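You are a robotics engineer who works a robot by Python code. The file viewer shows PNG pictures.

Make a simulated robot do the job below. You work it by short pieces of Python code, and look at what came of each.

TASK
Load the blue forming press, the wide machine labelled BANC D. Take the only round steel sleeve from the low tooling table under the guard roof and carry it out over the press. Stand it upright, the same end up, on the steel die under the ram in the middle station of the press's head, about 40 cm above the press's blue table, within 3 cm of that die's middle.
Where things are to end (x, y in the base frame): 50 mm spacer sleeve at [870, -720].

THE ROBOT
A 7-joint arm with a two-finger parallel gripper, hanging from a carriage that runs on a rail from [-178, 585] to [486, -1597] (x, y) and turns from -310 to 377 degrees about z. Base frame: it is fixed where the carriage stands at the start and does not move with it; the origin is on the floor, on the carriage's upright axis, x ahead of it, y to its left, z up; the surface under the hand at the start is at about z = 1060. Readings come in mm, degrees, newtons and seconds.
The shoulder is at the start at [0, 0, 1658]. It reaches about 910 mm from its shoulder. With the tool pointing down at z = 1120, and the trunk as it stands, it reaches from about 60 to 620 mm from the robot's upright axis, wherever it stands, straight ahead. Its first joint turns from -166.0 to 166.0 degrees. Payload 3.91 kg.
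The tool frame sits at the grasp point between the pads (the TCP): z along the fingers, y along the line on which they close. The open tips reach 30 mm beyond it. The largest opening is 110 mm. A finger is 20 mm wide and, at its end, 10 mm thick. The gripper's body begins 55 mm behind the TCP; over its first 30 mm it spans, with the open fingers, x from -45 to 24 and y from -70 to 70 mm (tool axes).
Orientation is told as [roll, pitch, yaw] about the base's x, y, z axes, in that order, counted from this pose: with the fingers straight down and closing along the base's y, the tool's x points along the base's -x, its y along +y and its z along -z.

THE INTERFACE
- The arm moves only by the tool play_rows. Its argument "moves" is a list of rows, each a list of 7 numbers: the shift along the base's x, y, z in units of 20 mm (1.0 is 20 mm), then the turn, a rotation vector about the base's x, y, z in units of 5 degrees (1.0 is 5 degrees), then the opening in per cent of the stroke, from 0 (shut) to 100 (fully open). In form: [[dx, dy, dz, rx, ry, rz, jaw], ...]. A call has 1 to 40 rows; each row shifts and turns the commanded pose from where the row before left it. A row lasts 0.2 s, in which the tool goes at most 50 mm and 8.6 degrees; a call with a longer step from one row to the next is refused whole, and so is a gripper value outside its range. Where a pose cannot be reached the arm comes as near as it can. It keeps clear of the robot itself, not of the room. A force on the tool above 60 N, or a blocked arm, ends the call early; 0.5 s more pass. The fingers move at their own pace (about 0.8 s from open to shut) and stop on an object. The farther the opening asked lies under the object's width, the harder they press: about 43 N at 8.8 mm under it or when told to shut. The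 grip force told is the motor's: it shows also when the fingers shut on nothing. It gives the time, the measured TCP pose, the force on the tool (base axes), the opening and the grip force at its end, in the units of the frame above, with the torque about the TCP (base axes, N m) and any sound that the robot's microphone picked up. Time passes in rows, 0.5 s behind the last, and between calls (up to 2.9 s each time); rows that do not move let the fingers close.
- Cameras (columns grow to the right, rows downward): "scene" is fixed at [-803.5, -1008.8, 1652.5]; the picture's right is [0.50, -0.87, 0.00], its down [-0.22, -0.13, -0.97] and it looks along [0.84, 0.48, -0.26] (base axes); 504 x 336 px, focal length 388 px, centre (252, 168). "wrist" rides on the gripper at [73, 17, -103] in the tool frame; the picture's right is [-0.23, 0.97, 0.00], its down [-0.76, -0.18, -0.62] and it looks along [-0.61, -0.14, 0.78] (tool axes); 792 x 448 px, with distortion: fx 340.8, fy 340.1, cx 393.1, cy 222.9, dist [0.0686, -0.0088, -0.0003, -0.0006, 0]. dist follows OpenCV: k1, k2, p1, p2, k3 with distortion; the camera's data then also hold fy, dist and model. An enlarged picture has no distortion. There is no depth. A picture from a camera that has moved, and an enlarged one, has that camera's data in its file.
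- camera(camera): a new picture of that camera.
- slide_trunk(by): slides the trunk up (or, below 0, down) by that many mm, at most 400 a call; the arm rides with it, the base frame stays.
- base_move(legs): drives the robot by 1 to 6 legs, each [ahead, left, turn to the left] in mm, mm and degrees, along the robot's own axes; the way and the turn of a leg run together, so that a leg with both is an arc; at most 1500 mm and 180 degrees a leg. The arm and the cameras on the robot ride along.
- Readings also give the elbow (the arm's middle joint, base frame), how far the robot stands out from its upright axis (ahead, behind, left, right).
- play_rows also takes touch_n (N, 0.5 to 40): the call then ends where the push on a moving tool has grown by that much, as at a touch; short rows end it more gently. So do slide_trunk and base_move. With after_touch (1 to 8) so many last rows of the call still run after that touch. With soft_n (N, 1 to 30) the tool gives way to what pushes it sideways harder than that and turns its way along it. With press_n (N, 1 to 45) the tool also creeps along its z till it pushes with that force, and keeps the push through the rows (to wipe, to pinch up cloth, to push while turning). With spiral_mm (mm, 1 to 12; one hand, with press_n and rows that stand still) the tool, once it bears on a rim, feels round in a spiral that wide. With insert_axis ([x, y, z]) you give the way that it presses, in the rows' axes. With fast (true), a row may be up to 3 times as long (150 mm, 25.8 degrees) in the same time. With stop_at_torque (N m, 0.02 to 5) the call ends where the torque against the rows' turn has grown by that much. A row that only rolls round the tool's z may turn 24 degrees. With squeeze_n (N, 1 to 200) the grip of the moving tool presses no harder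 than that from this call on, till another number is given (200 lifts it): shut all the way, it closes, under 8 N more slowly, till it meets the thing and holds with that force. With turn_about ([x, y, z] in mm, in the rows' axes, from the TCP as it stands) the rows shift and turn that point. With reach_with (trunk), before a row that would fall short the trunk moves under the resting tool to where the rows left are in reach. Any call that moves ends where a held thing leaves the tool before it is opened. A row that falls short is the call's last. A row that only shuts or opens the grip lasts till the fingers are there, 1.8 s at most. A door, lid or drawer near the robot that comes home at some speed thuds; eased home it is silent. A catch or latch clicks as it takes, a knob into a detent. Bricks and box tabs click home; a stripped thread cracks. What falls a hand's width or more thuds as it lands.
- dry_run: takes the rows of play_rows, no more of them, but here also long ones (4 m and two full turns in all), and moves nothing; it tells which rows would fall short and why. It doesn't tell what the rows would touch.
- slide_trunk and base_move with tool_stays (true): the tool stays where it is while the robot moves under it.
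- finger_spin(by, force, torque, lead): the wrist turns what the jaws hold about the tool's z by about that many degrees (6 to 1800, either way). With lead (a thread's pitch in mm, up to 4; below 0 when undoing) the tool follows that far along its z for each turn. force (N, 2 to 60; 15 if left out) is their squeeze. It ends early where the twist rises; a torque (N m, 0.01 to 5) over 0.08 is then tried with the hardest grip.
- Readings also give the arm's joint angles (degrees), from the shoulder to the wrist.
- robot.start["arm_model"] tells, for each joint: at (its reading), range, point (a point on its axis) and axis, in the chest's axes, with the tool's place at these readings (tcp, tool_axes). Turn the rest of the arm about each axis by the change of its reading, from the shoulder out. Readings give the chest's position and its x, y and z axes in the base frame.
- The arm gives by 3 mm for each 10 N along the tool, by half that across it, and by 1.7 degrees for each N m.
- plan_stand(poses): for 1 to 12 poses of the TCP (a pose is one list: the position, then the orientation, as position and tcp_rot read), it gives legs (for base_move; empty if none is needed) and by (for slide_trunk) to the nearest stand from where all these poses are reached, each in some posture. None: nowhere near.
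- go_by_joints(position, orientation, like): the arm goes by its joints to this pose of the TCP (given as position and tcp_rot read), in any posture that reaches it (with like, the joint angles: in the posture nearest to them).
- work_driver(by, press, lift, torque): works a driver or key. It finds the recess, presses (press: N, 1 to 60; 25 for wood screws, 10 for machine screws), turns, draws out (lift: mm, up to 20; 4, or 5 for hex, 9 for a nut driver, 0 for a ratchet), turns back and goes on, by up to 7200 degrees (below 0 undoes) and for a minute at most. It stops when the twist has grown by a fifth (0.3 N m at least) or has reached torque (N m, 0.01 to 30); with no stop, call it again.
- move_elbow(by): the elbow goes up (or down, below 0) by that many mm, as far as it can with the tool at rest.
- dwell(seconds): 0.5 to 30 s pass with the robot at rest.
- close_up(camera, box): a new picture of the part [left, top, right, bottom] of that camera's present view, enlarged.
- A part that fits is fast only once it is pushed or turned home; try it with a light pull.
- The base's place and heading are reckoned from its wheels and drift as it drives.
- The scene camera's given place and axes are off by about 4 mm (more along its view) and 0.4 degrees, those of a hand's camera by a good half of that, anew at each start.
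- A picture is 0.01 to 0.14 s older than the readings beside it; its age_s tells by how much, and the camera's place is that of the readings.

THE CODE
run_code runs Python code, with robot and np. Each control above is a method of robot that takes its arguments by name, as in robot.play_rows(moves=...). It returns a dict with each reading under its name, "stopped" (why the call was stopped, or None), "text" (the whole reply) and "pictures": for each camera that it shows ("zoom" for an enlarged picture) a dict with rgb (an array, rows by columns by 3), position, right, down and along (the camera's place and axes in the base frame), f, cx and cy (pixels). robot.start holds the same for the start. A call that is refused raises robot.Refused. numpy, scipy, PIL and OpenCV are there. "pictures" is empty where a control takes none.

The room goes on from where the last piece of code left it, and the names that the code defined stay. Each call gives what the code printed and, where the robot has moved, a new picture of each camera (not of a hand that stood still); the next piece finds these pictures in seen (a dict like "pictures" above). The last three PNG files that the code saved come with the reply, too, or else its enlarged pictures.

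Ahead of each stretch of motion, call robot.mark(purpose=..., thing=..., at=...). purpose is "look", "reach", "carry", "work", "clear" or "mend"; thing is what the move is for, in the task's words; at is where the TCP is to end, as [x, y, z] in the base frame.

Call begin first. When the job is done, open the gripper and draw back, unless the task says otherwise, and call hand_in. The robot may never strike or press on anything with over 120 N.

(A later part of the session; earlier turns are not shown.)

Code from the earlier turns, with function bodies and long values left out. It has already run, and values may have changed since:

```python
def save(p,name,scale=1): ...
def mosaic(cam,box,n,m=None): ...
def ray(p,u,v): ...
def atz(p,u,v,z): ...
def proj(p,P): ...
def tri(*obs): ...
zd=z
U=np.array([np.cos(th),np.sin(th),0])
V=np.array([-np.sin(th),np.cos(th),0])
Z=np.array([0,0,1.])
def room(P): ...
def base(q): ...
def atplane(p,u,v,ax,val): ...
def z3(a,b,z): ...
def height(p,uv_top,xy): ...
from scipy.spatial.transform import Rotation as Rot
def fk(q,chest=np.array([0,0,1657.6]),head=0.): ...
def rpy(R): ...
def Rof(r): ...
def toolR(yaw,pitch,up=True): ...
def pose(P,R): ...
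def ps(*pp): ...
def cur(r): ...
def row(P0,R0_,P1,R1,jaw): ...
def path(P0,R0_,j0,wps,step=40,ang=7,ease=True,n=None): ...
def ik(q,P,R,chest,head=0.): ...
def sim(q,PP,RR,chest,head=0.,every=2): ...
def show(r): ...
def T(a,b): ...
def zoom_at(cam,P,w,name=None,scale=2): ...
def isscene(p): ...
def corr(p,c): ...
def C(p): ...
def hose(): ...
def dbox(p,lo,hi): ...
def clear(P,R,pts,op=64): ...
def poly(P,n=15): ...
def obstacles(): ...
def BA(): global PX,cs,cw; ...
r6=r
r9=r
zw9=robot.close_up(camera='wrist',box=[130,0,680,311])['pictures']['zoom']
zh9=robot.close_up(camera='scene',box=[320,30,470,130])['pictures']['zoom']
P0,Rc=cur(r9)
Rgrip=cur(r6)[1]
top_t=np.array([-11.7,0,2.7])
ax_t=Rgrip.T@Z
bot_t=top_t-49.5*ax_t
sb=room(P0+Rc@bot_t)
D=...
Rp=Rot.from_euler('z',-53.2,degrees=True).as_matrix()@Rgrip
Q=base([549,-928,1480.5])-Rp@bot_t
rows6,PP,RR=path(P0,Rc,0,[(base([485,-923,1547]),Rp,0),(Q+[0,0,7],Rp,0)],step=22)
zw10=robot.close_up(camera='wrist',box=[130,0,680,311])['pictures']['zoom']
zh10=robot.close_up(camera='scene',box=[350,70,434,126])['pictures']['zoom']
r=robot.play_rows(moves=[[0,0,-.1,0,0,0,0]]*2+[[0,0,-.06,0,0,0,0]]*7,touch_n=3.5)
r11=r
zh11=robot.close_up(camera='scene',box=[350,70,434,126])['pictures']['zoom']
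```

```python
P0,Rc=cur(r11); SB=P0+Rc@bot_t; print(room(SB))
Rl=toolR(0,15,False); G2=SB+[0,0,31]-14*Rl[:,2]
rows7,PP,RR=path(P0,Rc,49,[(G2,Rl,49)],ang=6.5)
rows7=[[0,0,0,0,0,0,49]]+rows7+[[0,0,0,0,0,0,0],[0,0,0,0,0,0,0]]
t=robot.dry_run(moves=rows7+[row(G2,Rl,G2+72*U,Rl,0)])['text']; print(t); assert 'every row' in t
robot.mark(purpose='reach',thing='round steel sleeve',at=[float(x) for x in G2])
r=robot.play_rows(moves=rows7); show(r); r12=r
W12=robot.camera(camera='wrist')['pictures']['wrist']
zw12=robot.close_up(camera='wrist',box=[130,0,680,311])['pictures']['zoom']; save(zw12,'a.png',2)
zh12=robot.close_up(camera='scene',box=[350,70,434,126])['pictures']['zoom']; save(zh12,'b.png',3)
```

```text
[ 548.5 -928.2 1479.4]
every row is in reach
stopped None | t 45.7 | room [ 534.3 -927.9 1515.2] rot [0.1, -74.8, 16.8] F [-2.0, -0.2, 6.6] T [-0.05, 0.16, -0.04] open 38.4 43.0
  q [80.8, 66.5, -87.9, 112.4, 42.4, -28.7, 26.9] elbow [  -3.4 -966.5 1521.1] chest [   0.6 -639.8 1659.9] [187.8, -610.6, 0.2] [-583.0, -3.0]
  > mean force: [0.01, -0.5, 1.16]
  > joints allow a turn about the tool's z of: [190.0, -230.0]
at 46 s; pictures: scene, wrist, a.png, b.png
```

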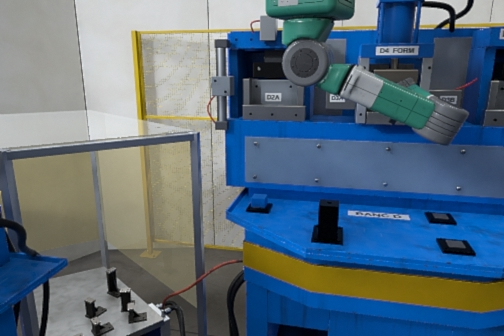

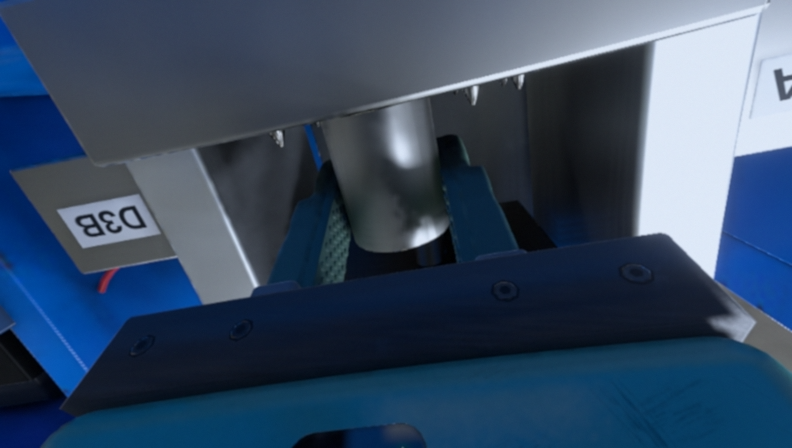

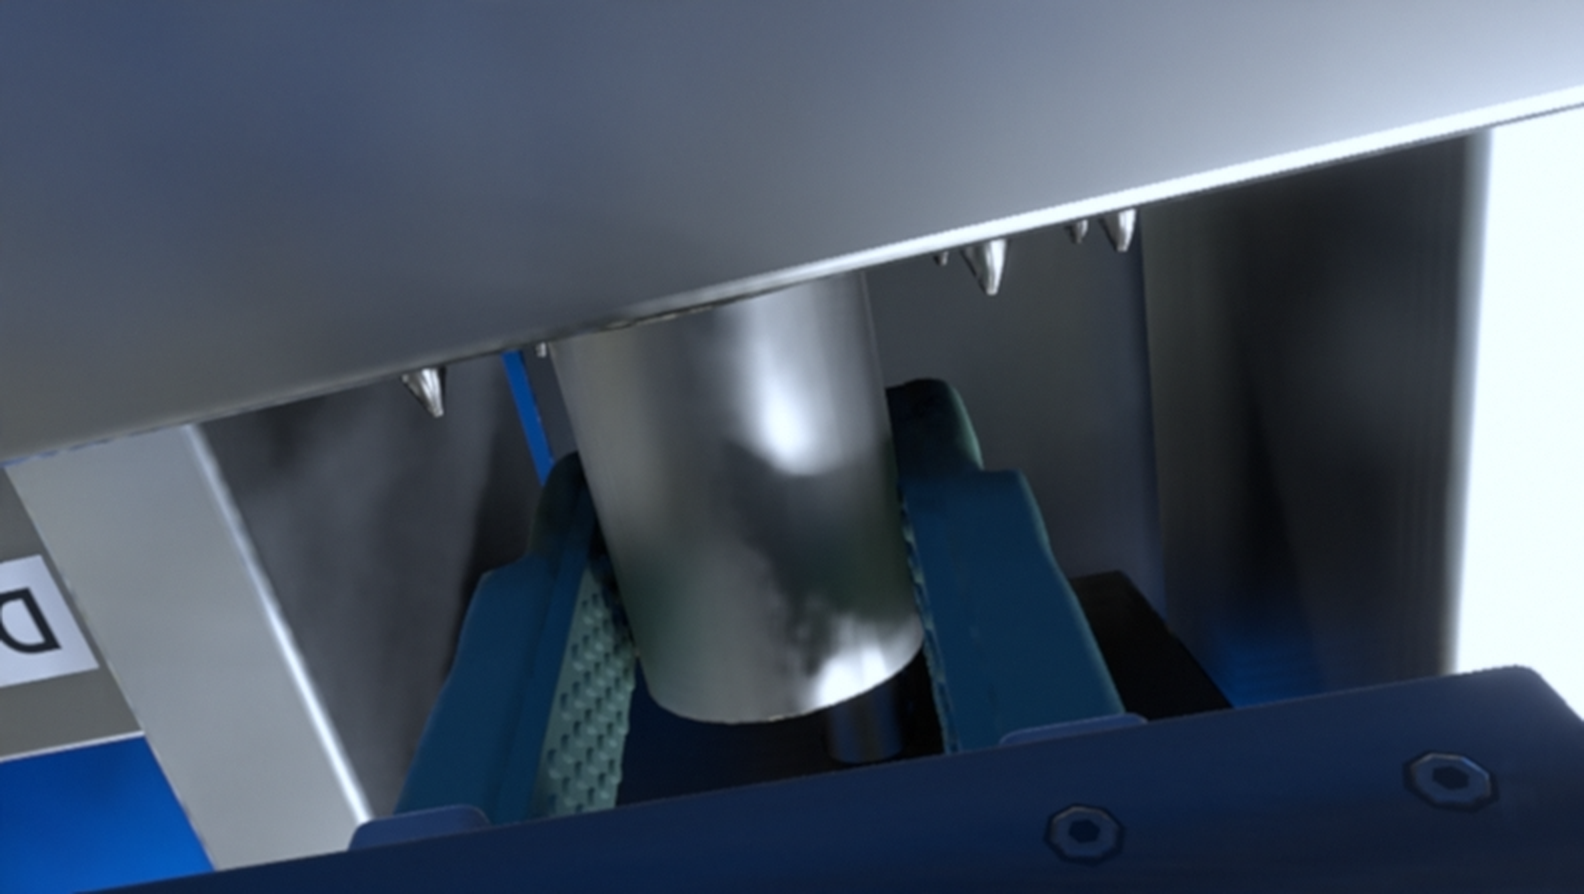

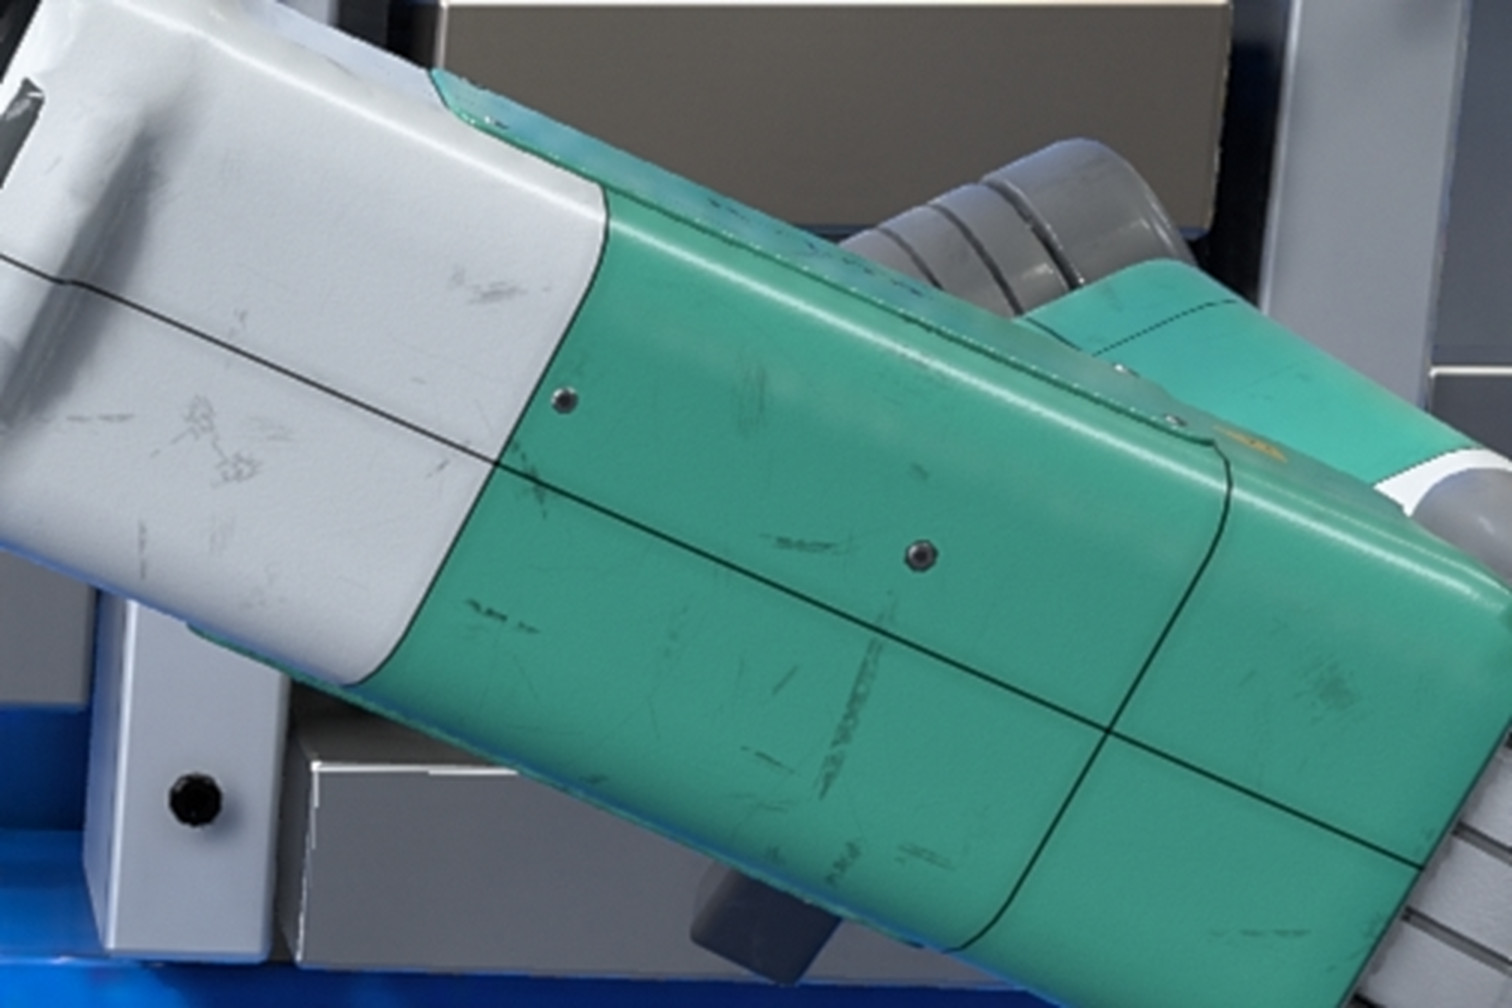

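```python
P0,Rc=cur(r12)
a=np.linspace(0,2*np.pi,200)
c=np.array([proj(C(zw12),SB+[19.7*np.cos(t),19.7*np.sin(t),49.5]) for t in a])*2; print('top rim predicted',c.min(0),c.max(0),'seen x 645..922, y max 723')
assert abs(c.max(0)[1]-723)<25
bot2=Rc.T@(SB-P0)
F2=base([618,-928,1479.4])-Rc@bot2; print(room(F2))
rows8,PP,RR=path(P0,Rc,0,[(P0+[0,0,6]+3*U,Rc,0),(F2+[0,0,6],Rc,0)],step=6)
robot.mark(purpose='carry',thing='round steel sleeve',at=[float(x) for x in F2])
r=robot.play_rows(moves=rows8,touch_n=18); show(r); r13=r
if not r['stopped']:
    r=robot.play_rows(moves=[[0,0,-.06,0,0,0,0]]*8,touch_n=3.5); show(r); r14=r
zw14=robot.close_up(camera='wrist',box=[130,0,680,311])['pictures']['zoom']; save(zw14,'a.png',2)
```

```text
top rim predicted [644.5 590.7] [911.  714.8] seen x 645..922, y max 723
[ 603.8 -927.7 1515.2]
stopped None | t 49.5 | room [ 604.5 -928.5 1519.4] rot [0.2, -74.8, 16.6] F [0.1, -0.9, -3.2] T [-0.01, 0.07, 0.01] open 38.4 42.9
  q [68.8, 68.3, -84.3, 100.4, 42.4, -27.2, 27.8] elbow [  65.9 -965.4 1532. ] chest [   0.3 -639.6 1659.7] [187.8, -610.7, 0.2] [-583.0, -3.0]
  > joints allow a turn about the tool's z of: [190.0, -230.0]
stopped stopped in row 6: the force on the tool changed by as much as was asked; the commanded pose now lies on the row's line, as far along as the tool got | t 51.2 | room [ 603.1 -926.8 1516.4] rot [0.3, -74.8, 16.5] F [-1.5, -0.6, -3.7] T [-0.02, 0.05, 0.0] open 38.4 42.8
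  q [68.8, 67.9, -84.3, 100.4, 42.2, -27.2, 27.6] elbow [  64.  -966.9 1530.2] chest [   0.3 -639.6 1659.6] [187.8, -610.7, 0.2] [-583.0, -3.0]
  > joints allow a turn about the tool's z of: [190.0, -230.0]
  > stopped in row 6: the force on the tool changed by as much as was asked; the commanded pose now lies on the row's line, as far along as the tool got
at 51 s; pictures: scene, wrist, a.png
```

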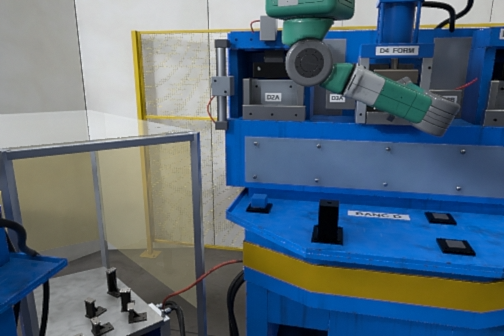

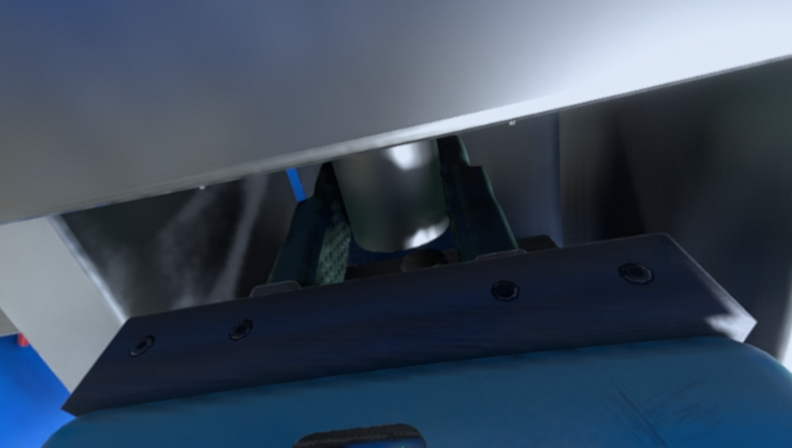

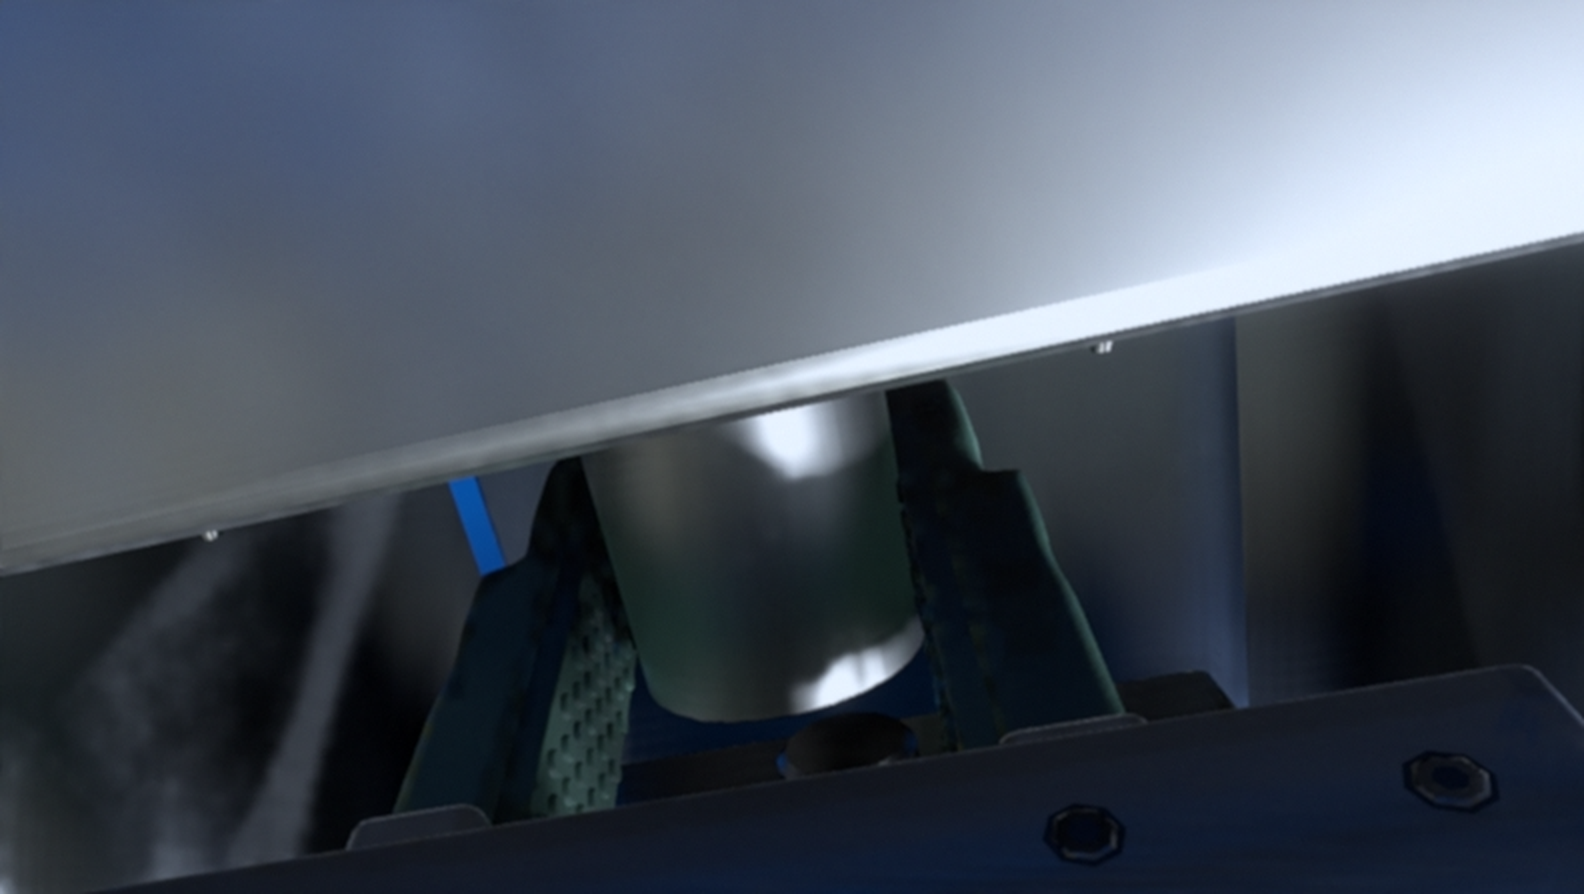

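```python
P0,Rc=cur(r14); P1=P0-[0,0,1]
END=base([410,-925,1570])
rows9,PP,RR=path(P1,Rc,49,[(P1-60*U+[0,0,4],Rc,49),(P1-115*U+[0,0,10],Rc,52),(END,toolR(0,42,False),100)],step=18,ang=6)
rows9=[[0,0,-.05,0,0,0,0],[0,0,0,0,0,0,49]]+rows9
t=robot.dry_run(moves=rows9)['text']; print(t); assert 'every row' in t
robot.mark(purpose='clear',thing='round steel sleeve',at=[float(x) for x in END])
r=robot.play_rows(moves=rows9); show(r); r15=r
zw15=robot.close_up(camera='wrist',box=[200,0,620,238])['pictures']['zoom']; save(zw15,'a.png',2)
zh15=robot.close_up(camera='scene',box=[350,70,434,126])['pictures']['zoom']; save(zh15,'b.png',3)
zs15=robot.close_up(camera='scene',box=[60,246,195,336])['pictures']['zoom']; save(zs15,'c.png',2)
```

```text
every row is in reach
stopped None | t 55.0 | room [ 410.5 -926.1 1573.9] rot [-0.1, -48.4, 17.2] F [0.1, -0.6, -1.3] T [-0.03, -0.04, -0.03] open 109.7 0.1
  q [93.1, 94.0, -83.8, 125.3, 80.5, -46.8, 22.0] elbow [ -85.1 -986.1 1687.6] chest [   0.4 -639.7 1659.7] [187.8, -610.7, 0.2] [-583.0, -3.0]
  > joints allow a turn about the tool's z of: [170.0, -190.0]
at 55 s; pictures: scene, wrist, a.png, b.png, c.png
```

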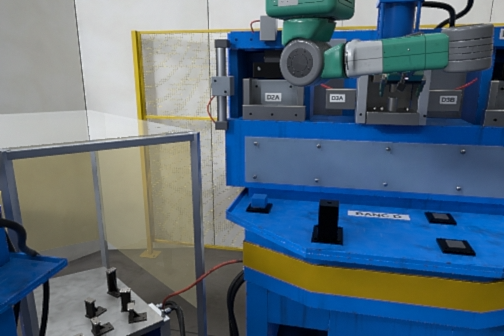

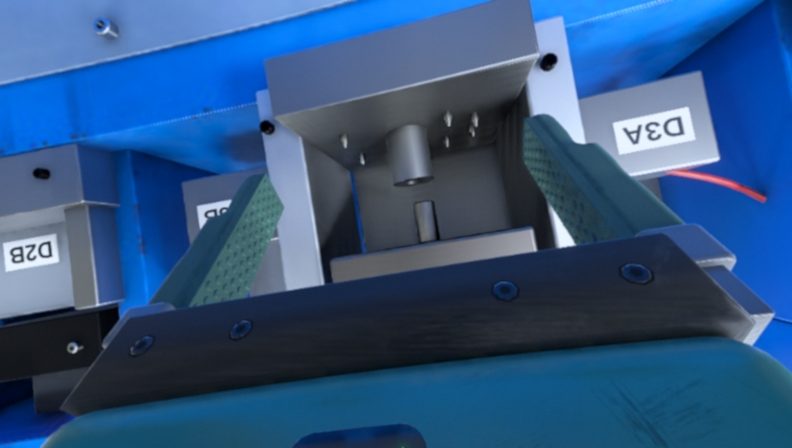

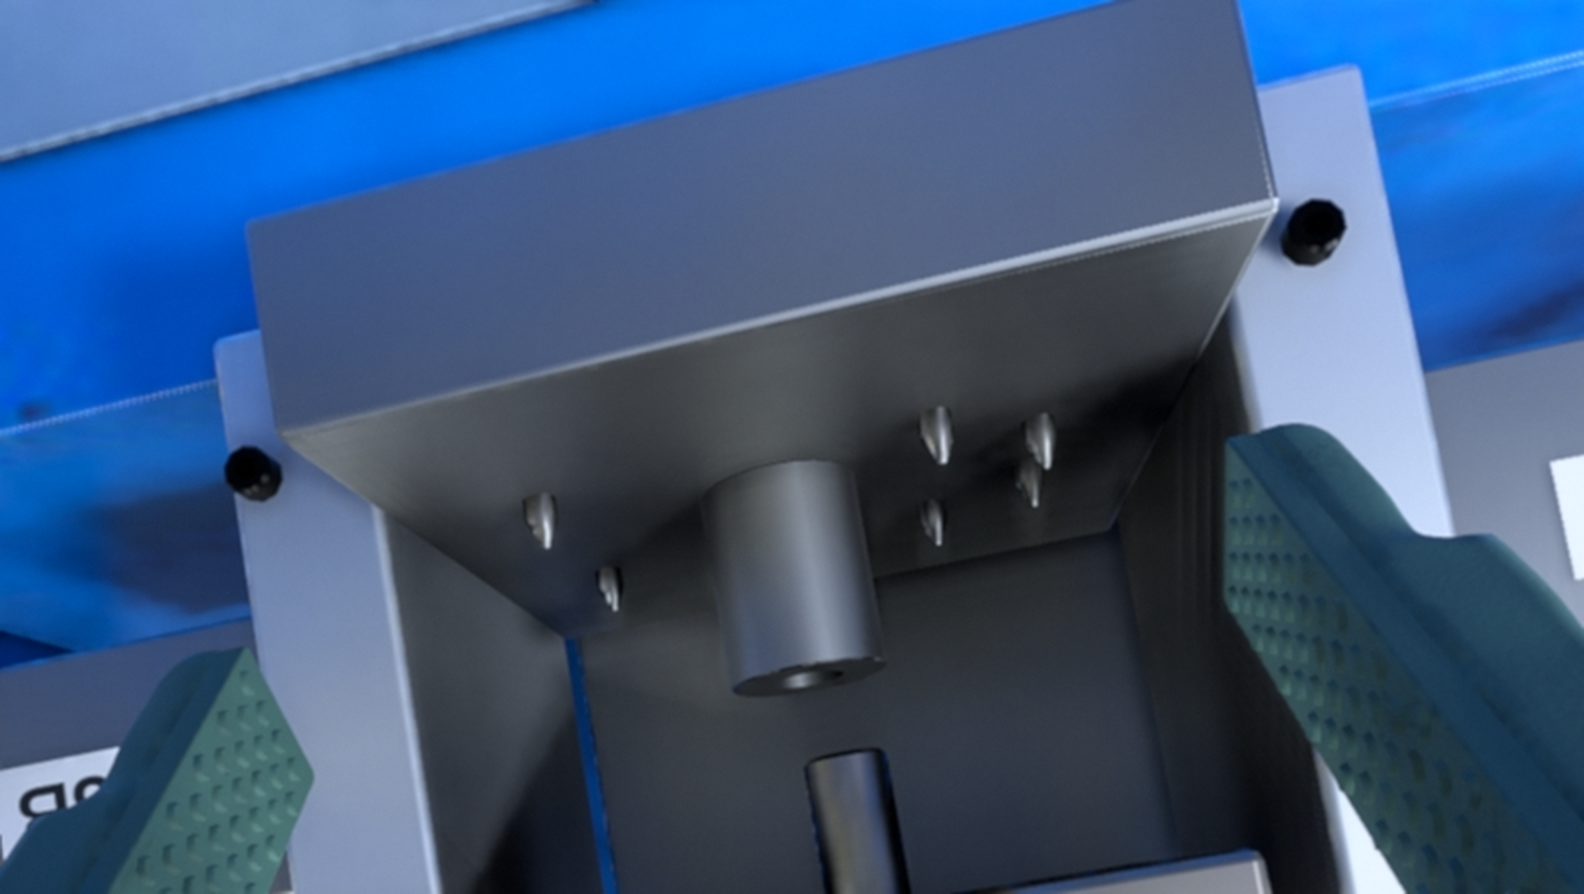

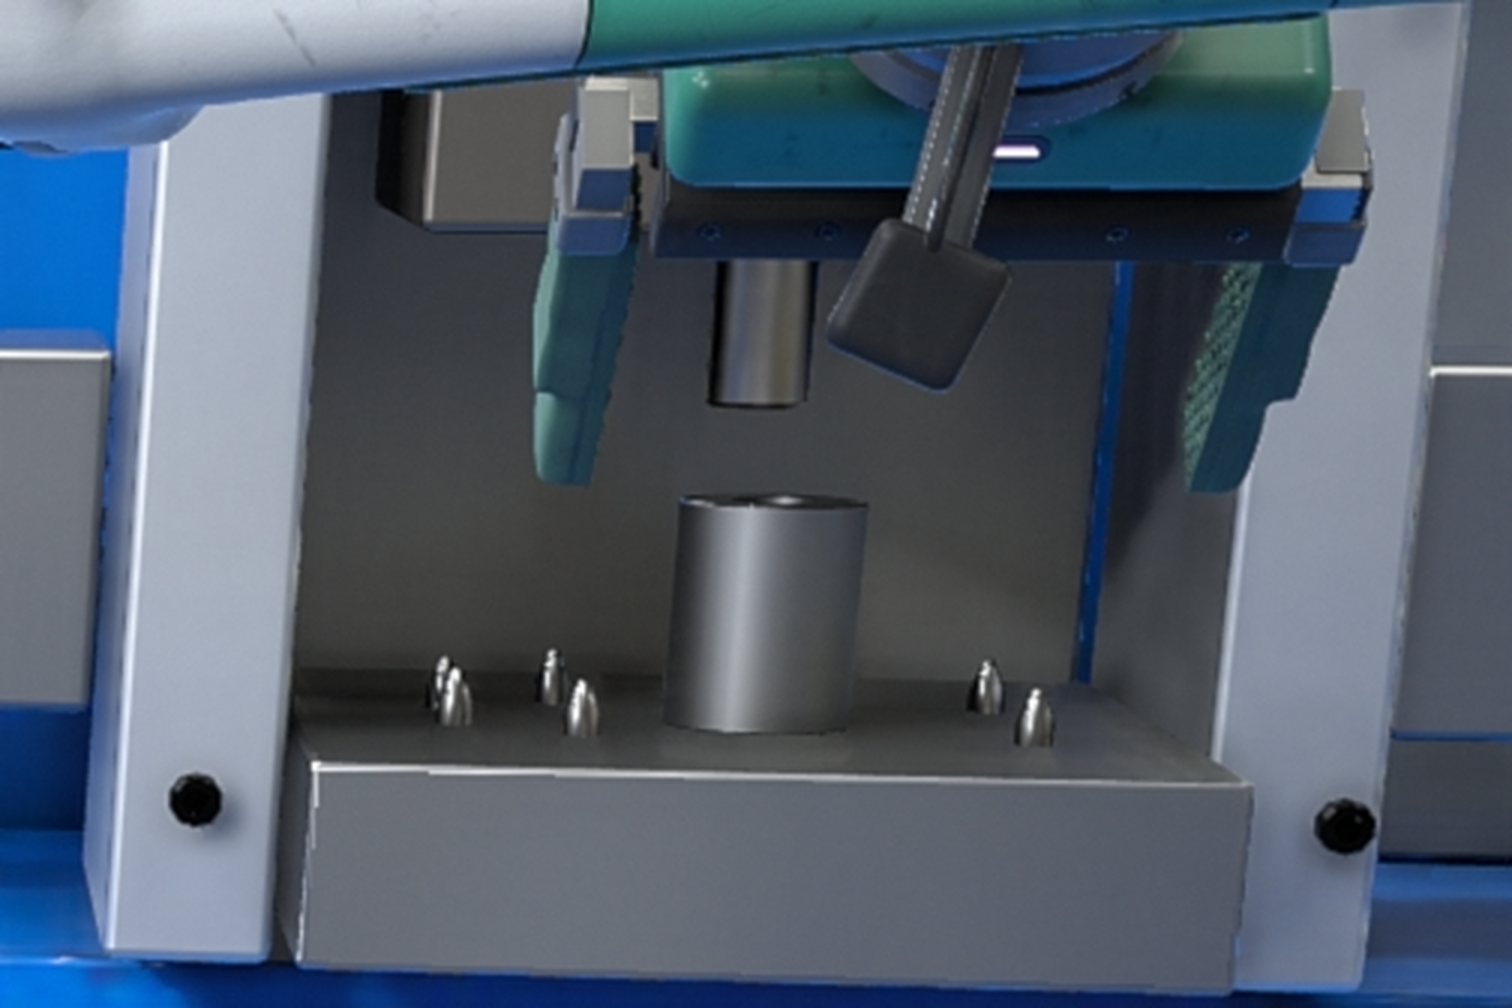

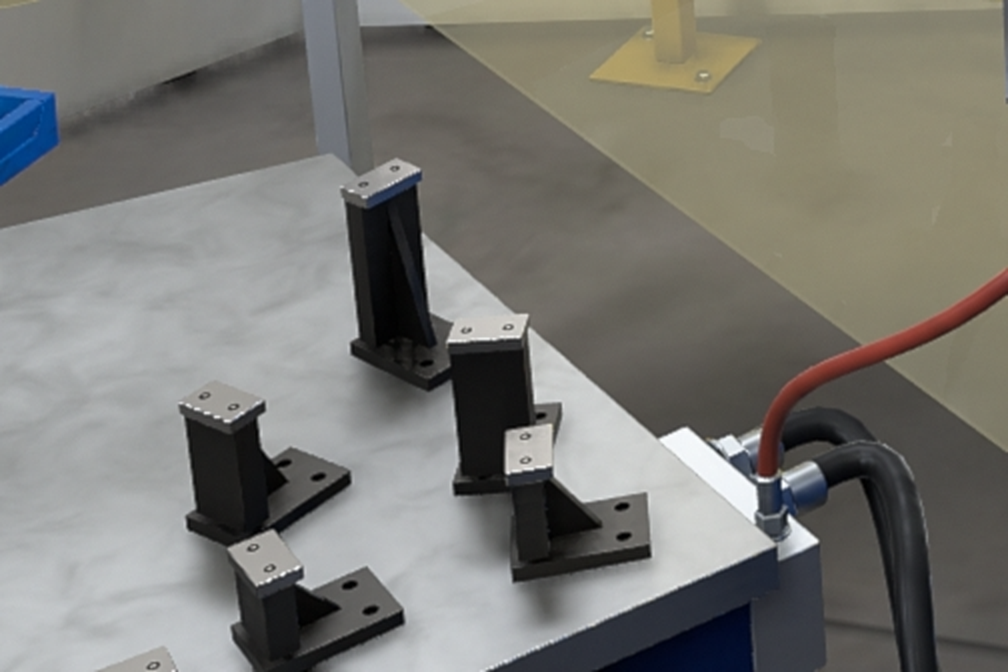

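```python
w=C(zw15); zd_=1480
cn=np.array([atz(w,a/2,b/2,zd_) for a,b in[(1277,207),(281,436),(566,637),(1113,530)]]); mid=cn.mean(0)
near=atz(w,795/2,461/2,zd_); dd=near-w['position']; dd[2]=0; ctr=near+19.7*dd/np.linalg.norm(dd)
topc=atz(w,809/2,678/2,zd_+49.5)
print('die middle',mid,'sleeve by foot',ctr,'by top',topc)
print('off die middle',np.linalg.norm((ctr-mid)[:2]),np.linalg.norm((topc-mid)[:2]),'off given',np.linalg.norm(ctr[:2]-[870,-720]))
```

```text
die middle [ 867.4 -698.2 1480. ] sleeve by foot [ 859.4 -701.4 1480. ] by top [ 861.7 -707.  1529.5]
off die middle 8.568569447724922 10.485231361959906 off given 21.444764297630147
at 55 s; pictures: none, as the robot has not moved
```

Request:
hand_in()

```text
Handed in.
```

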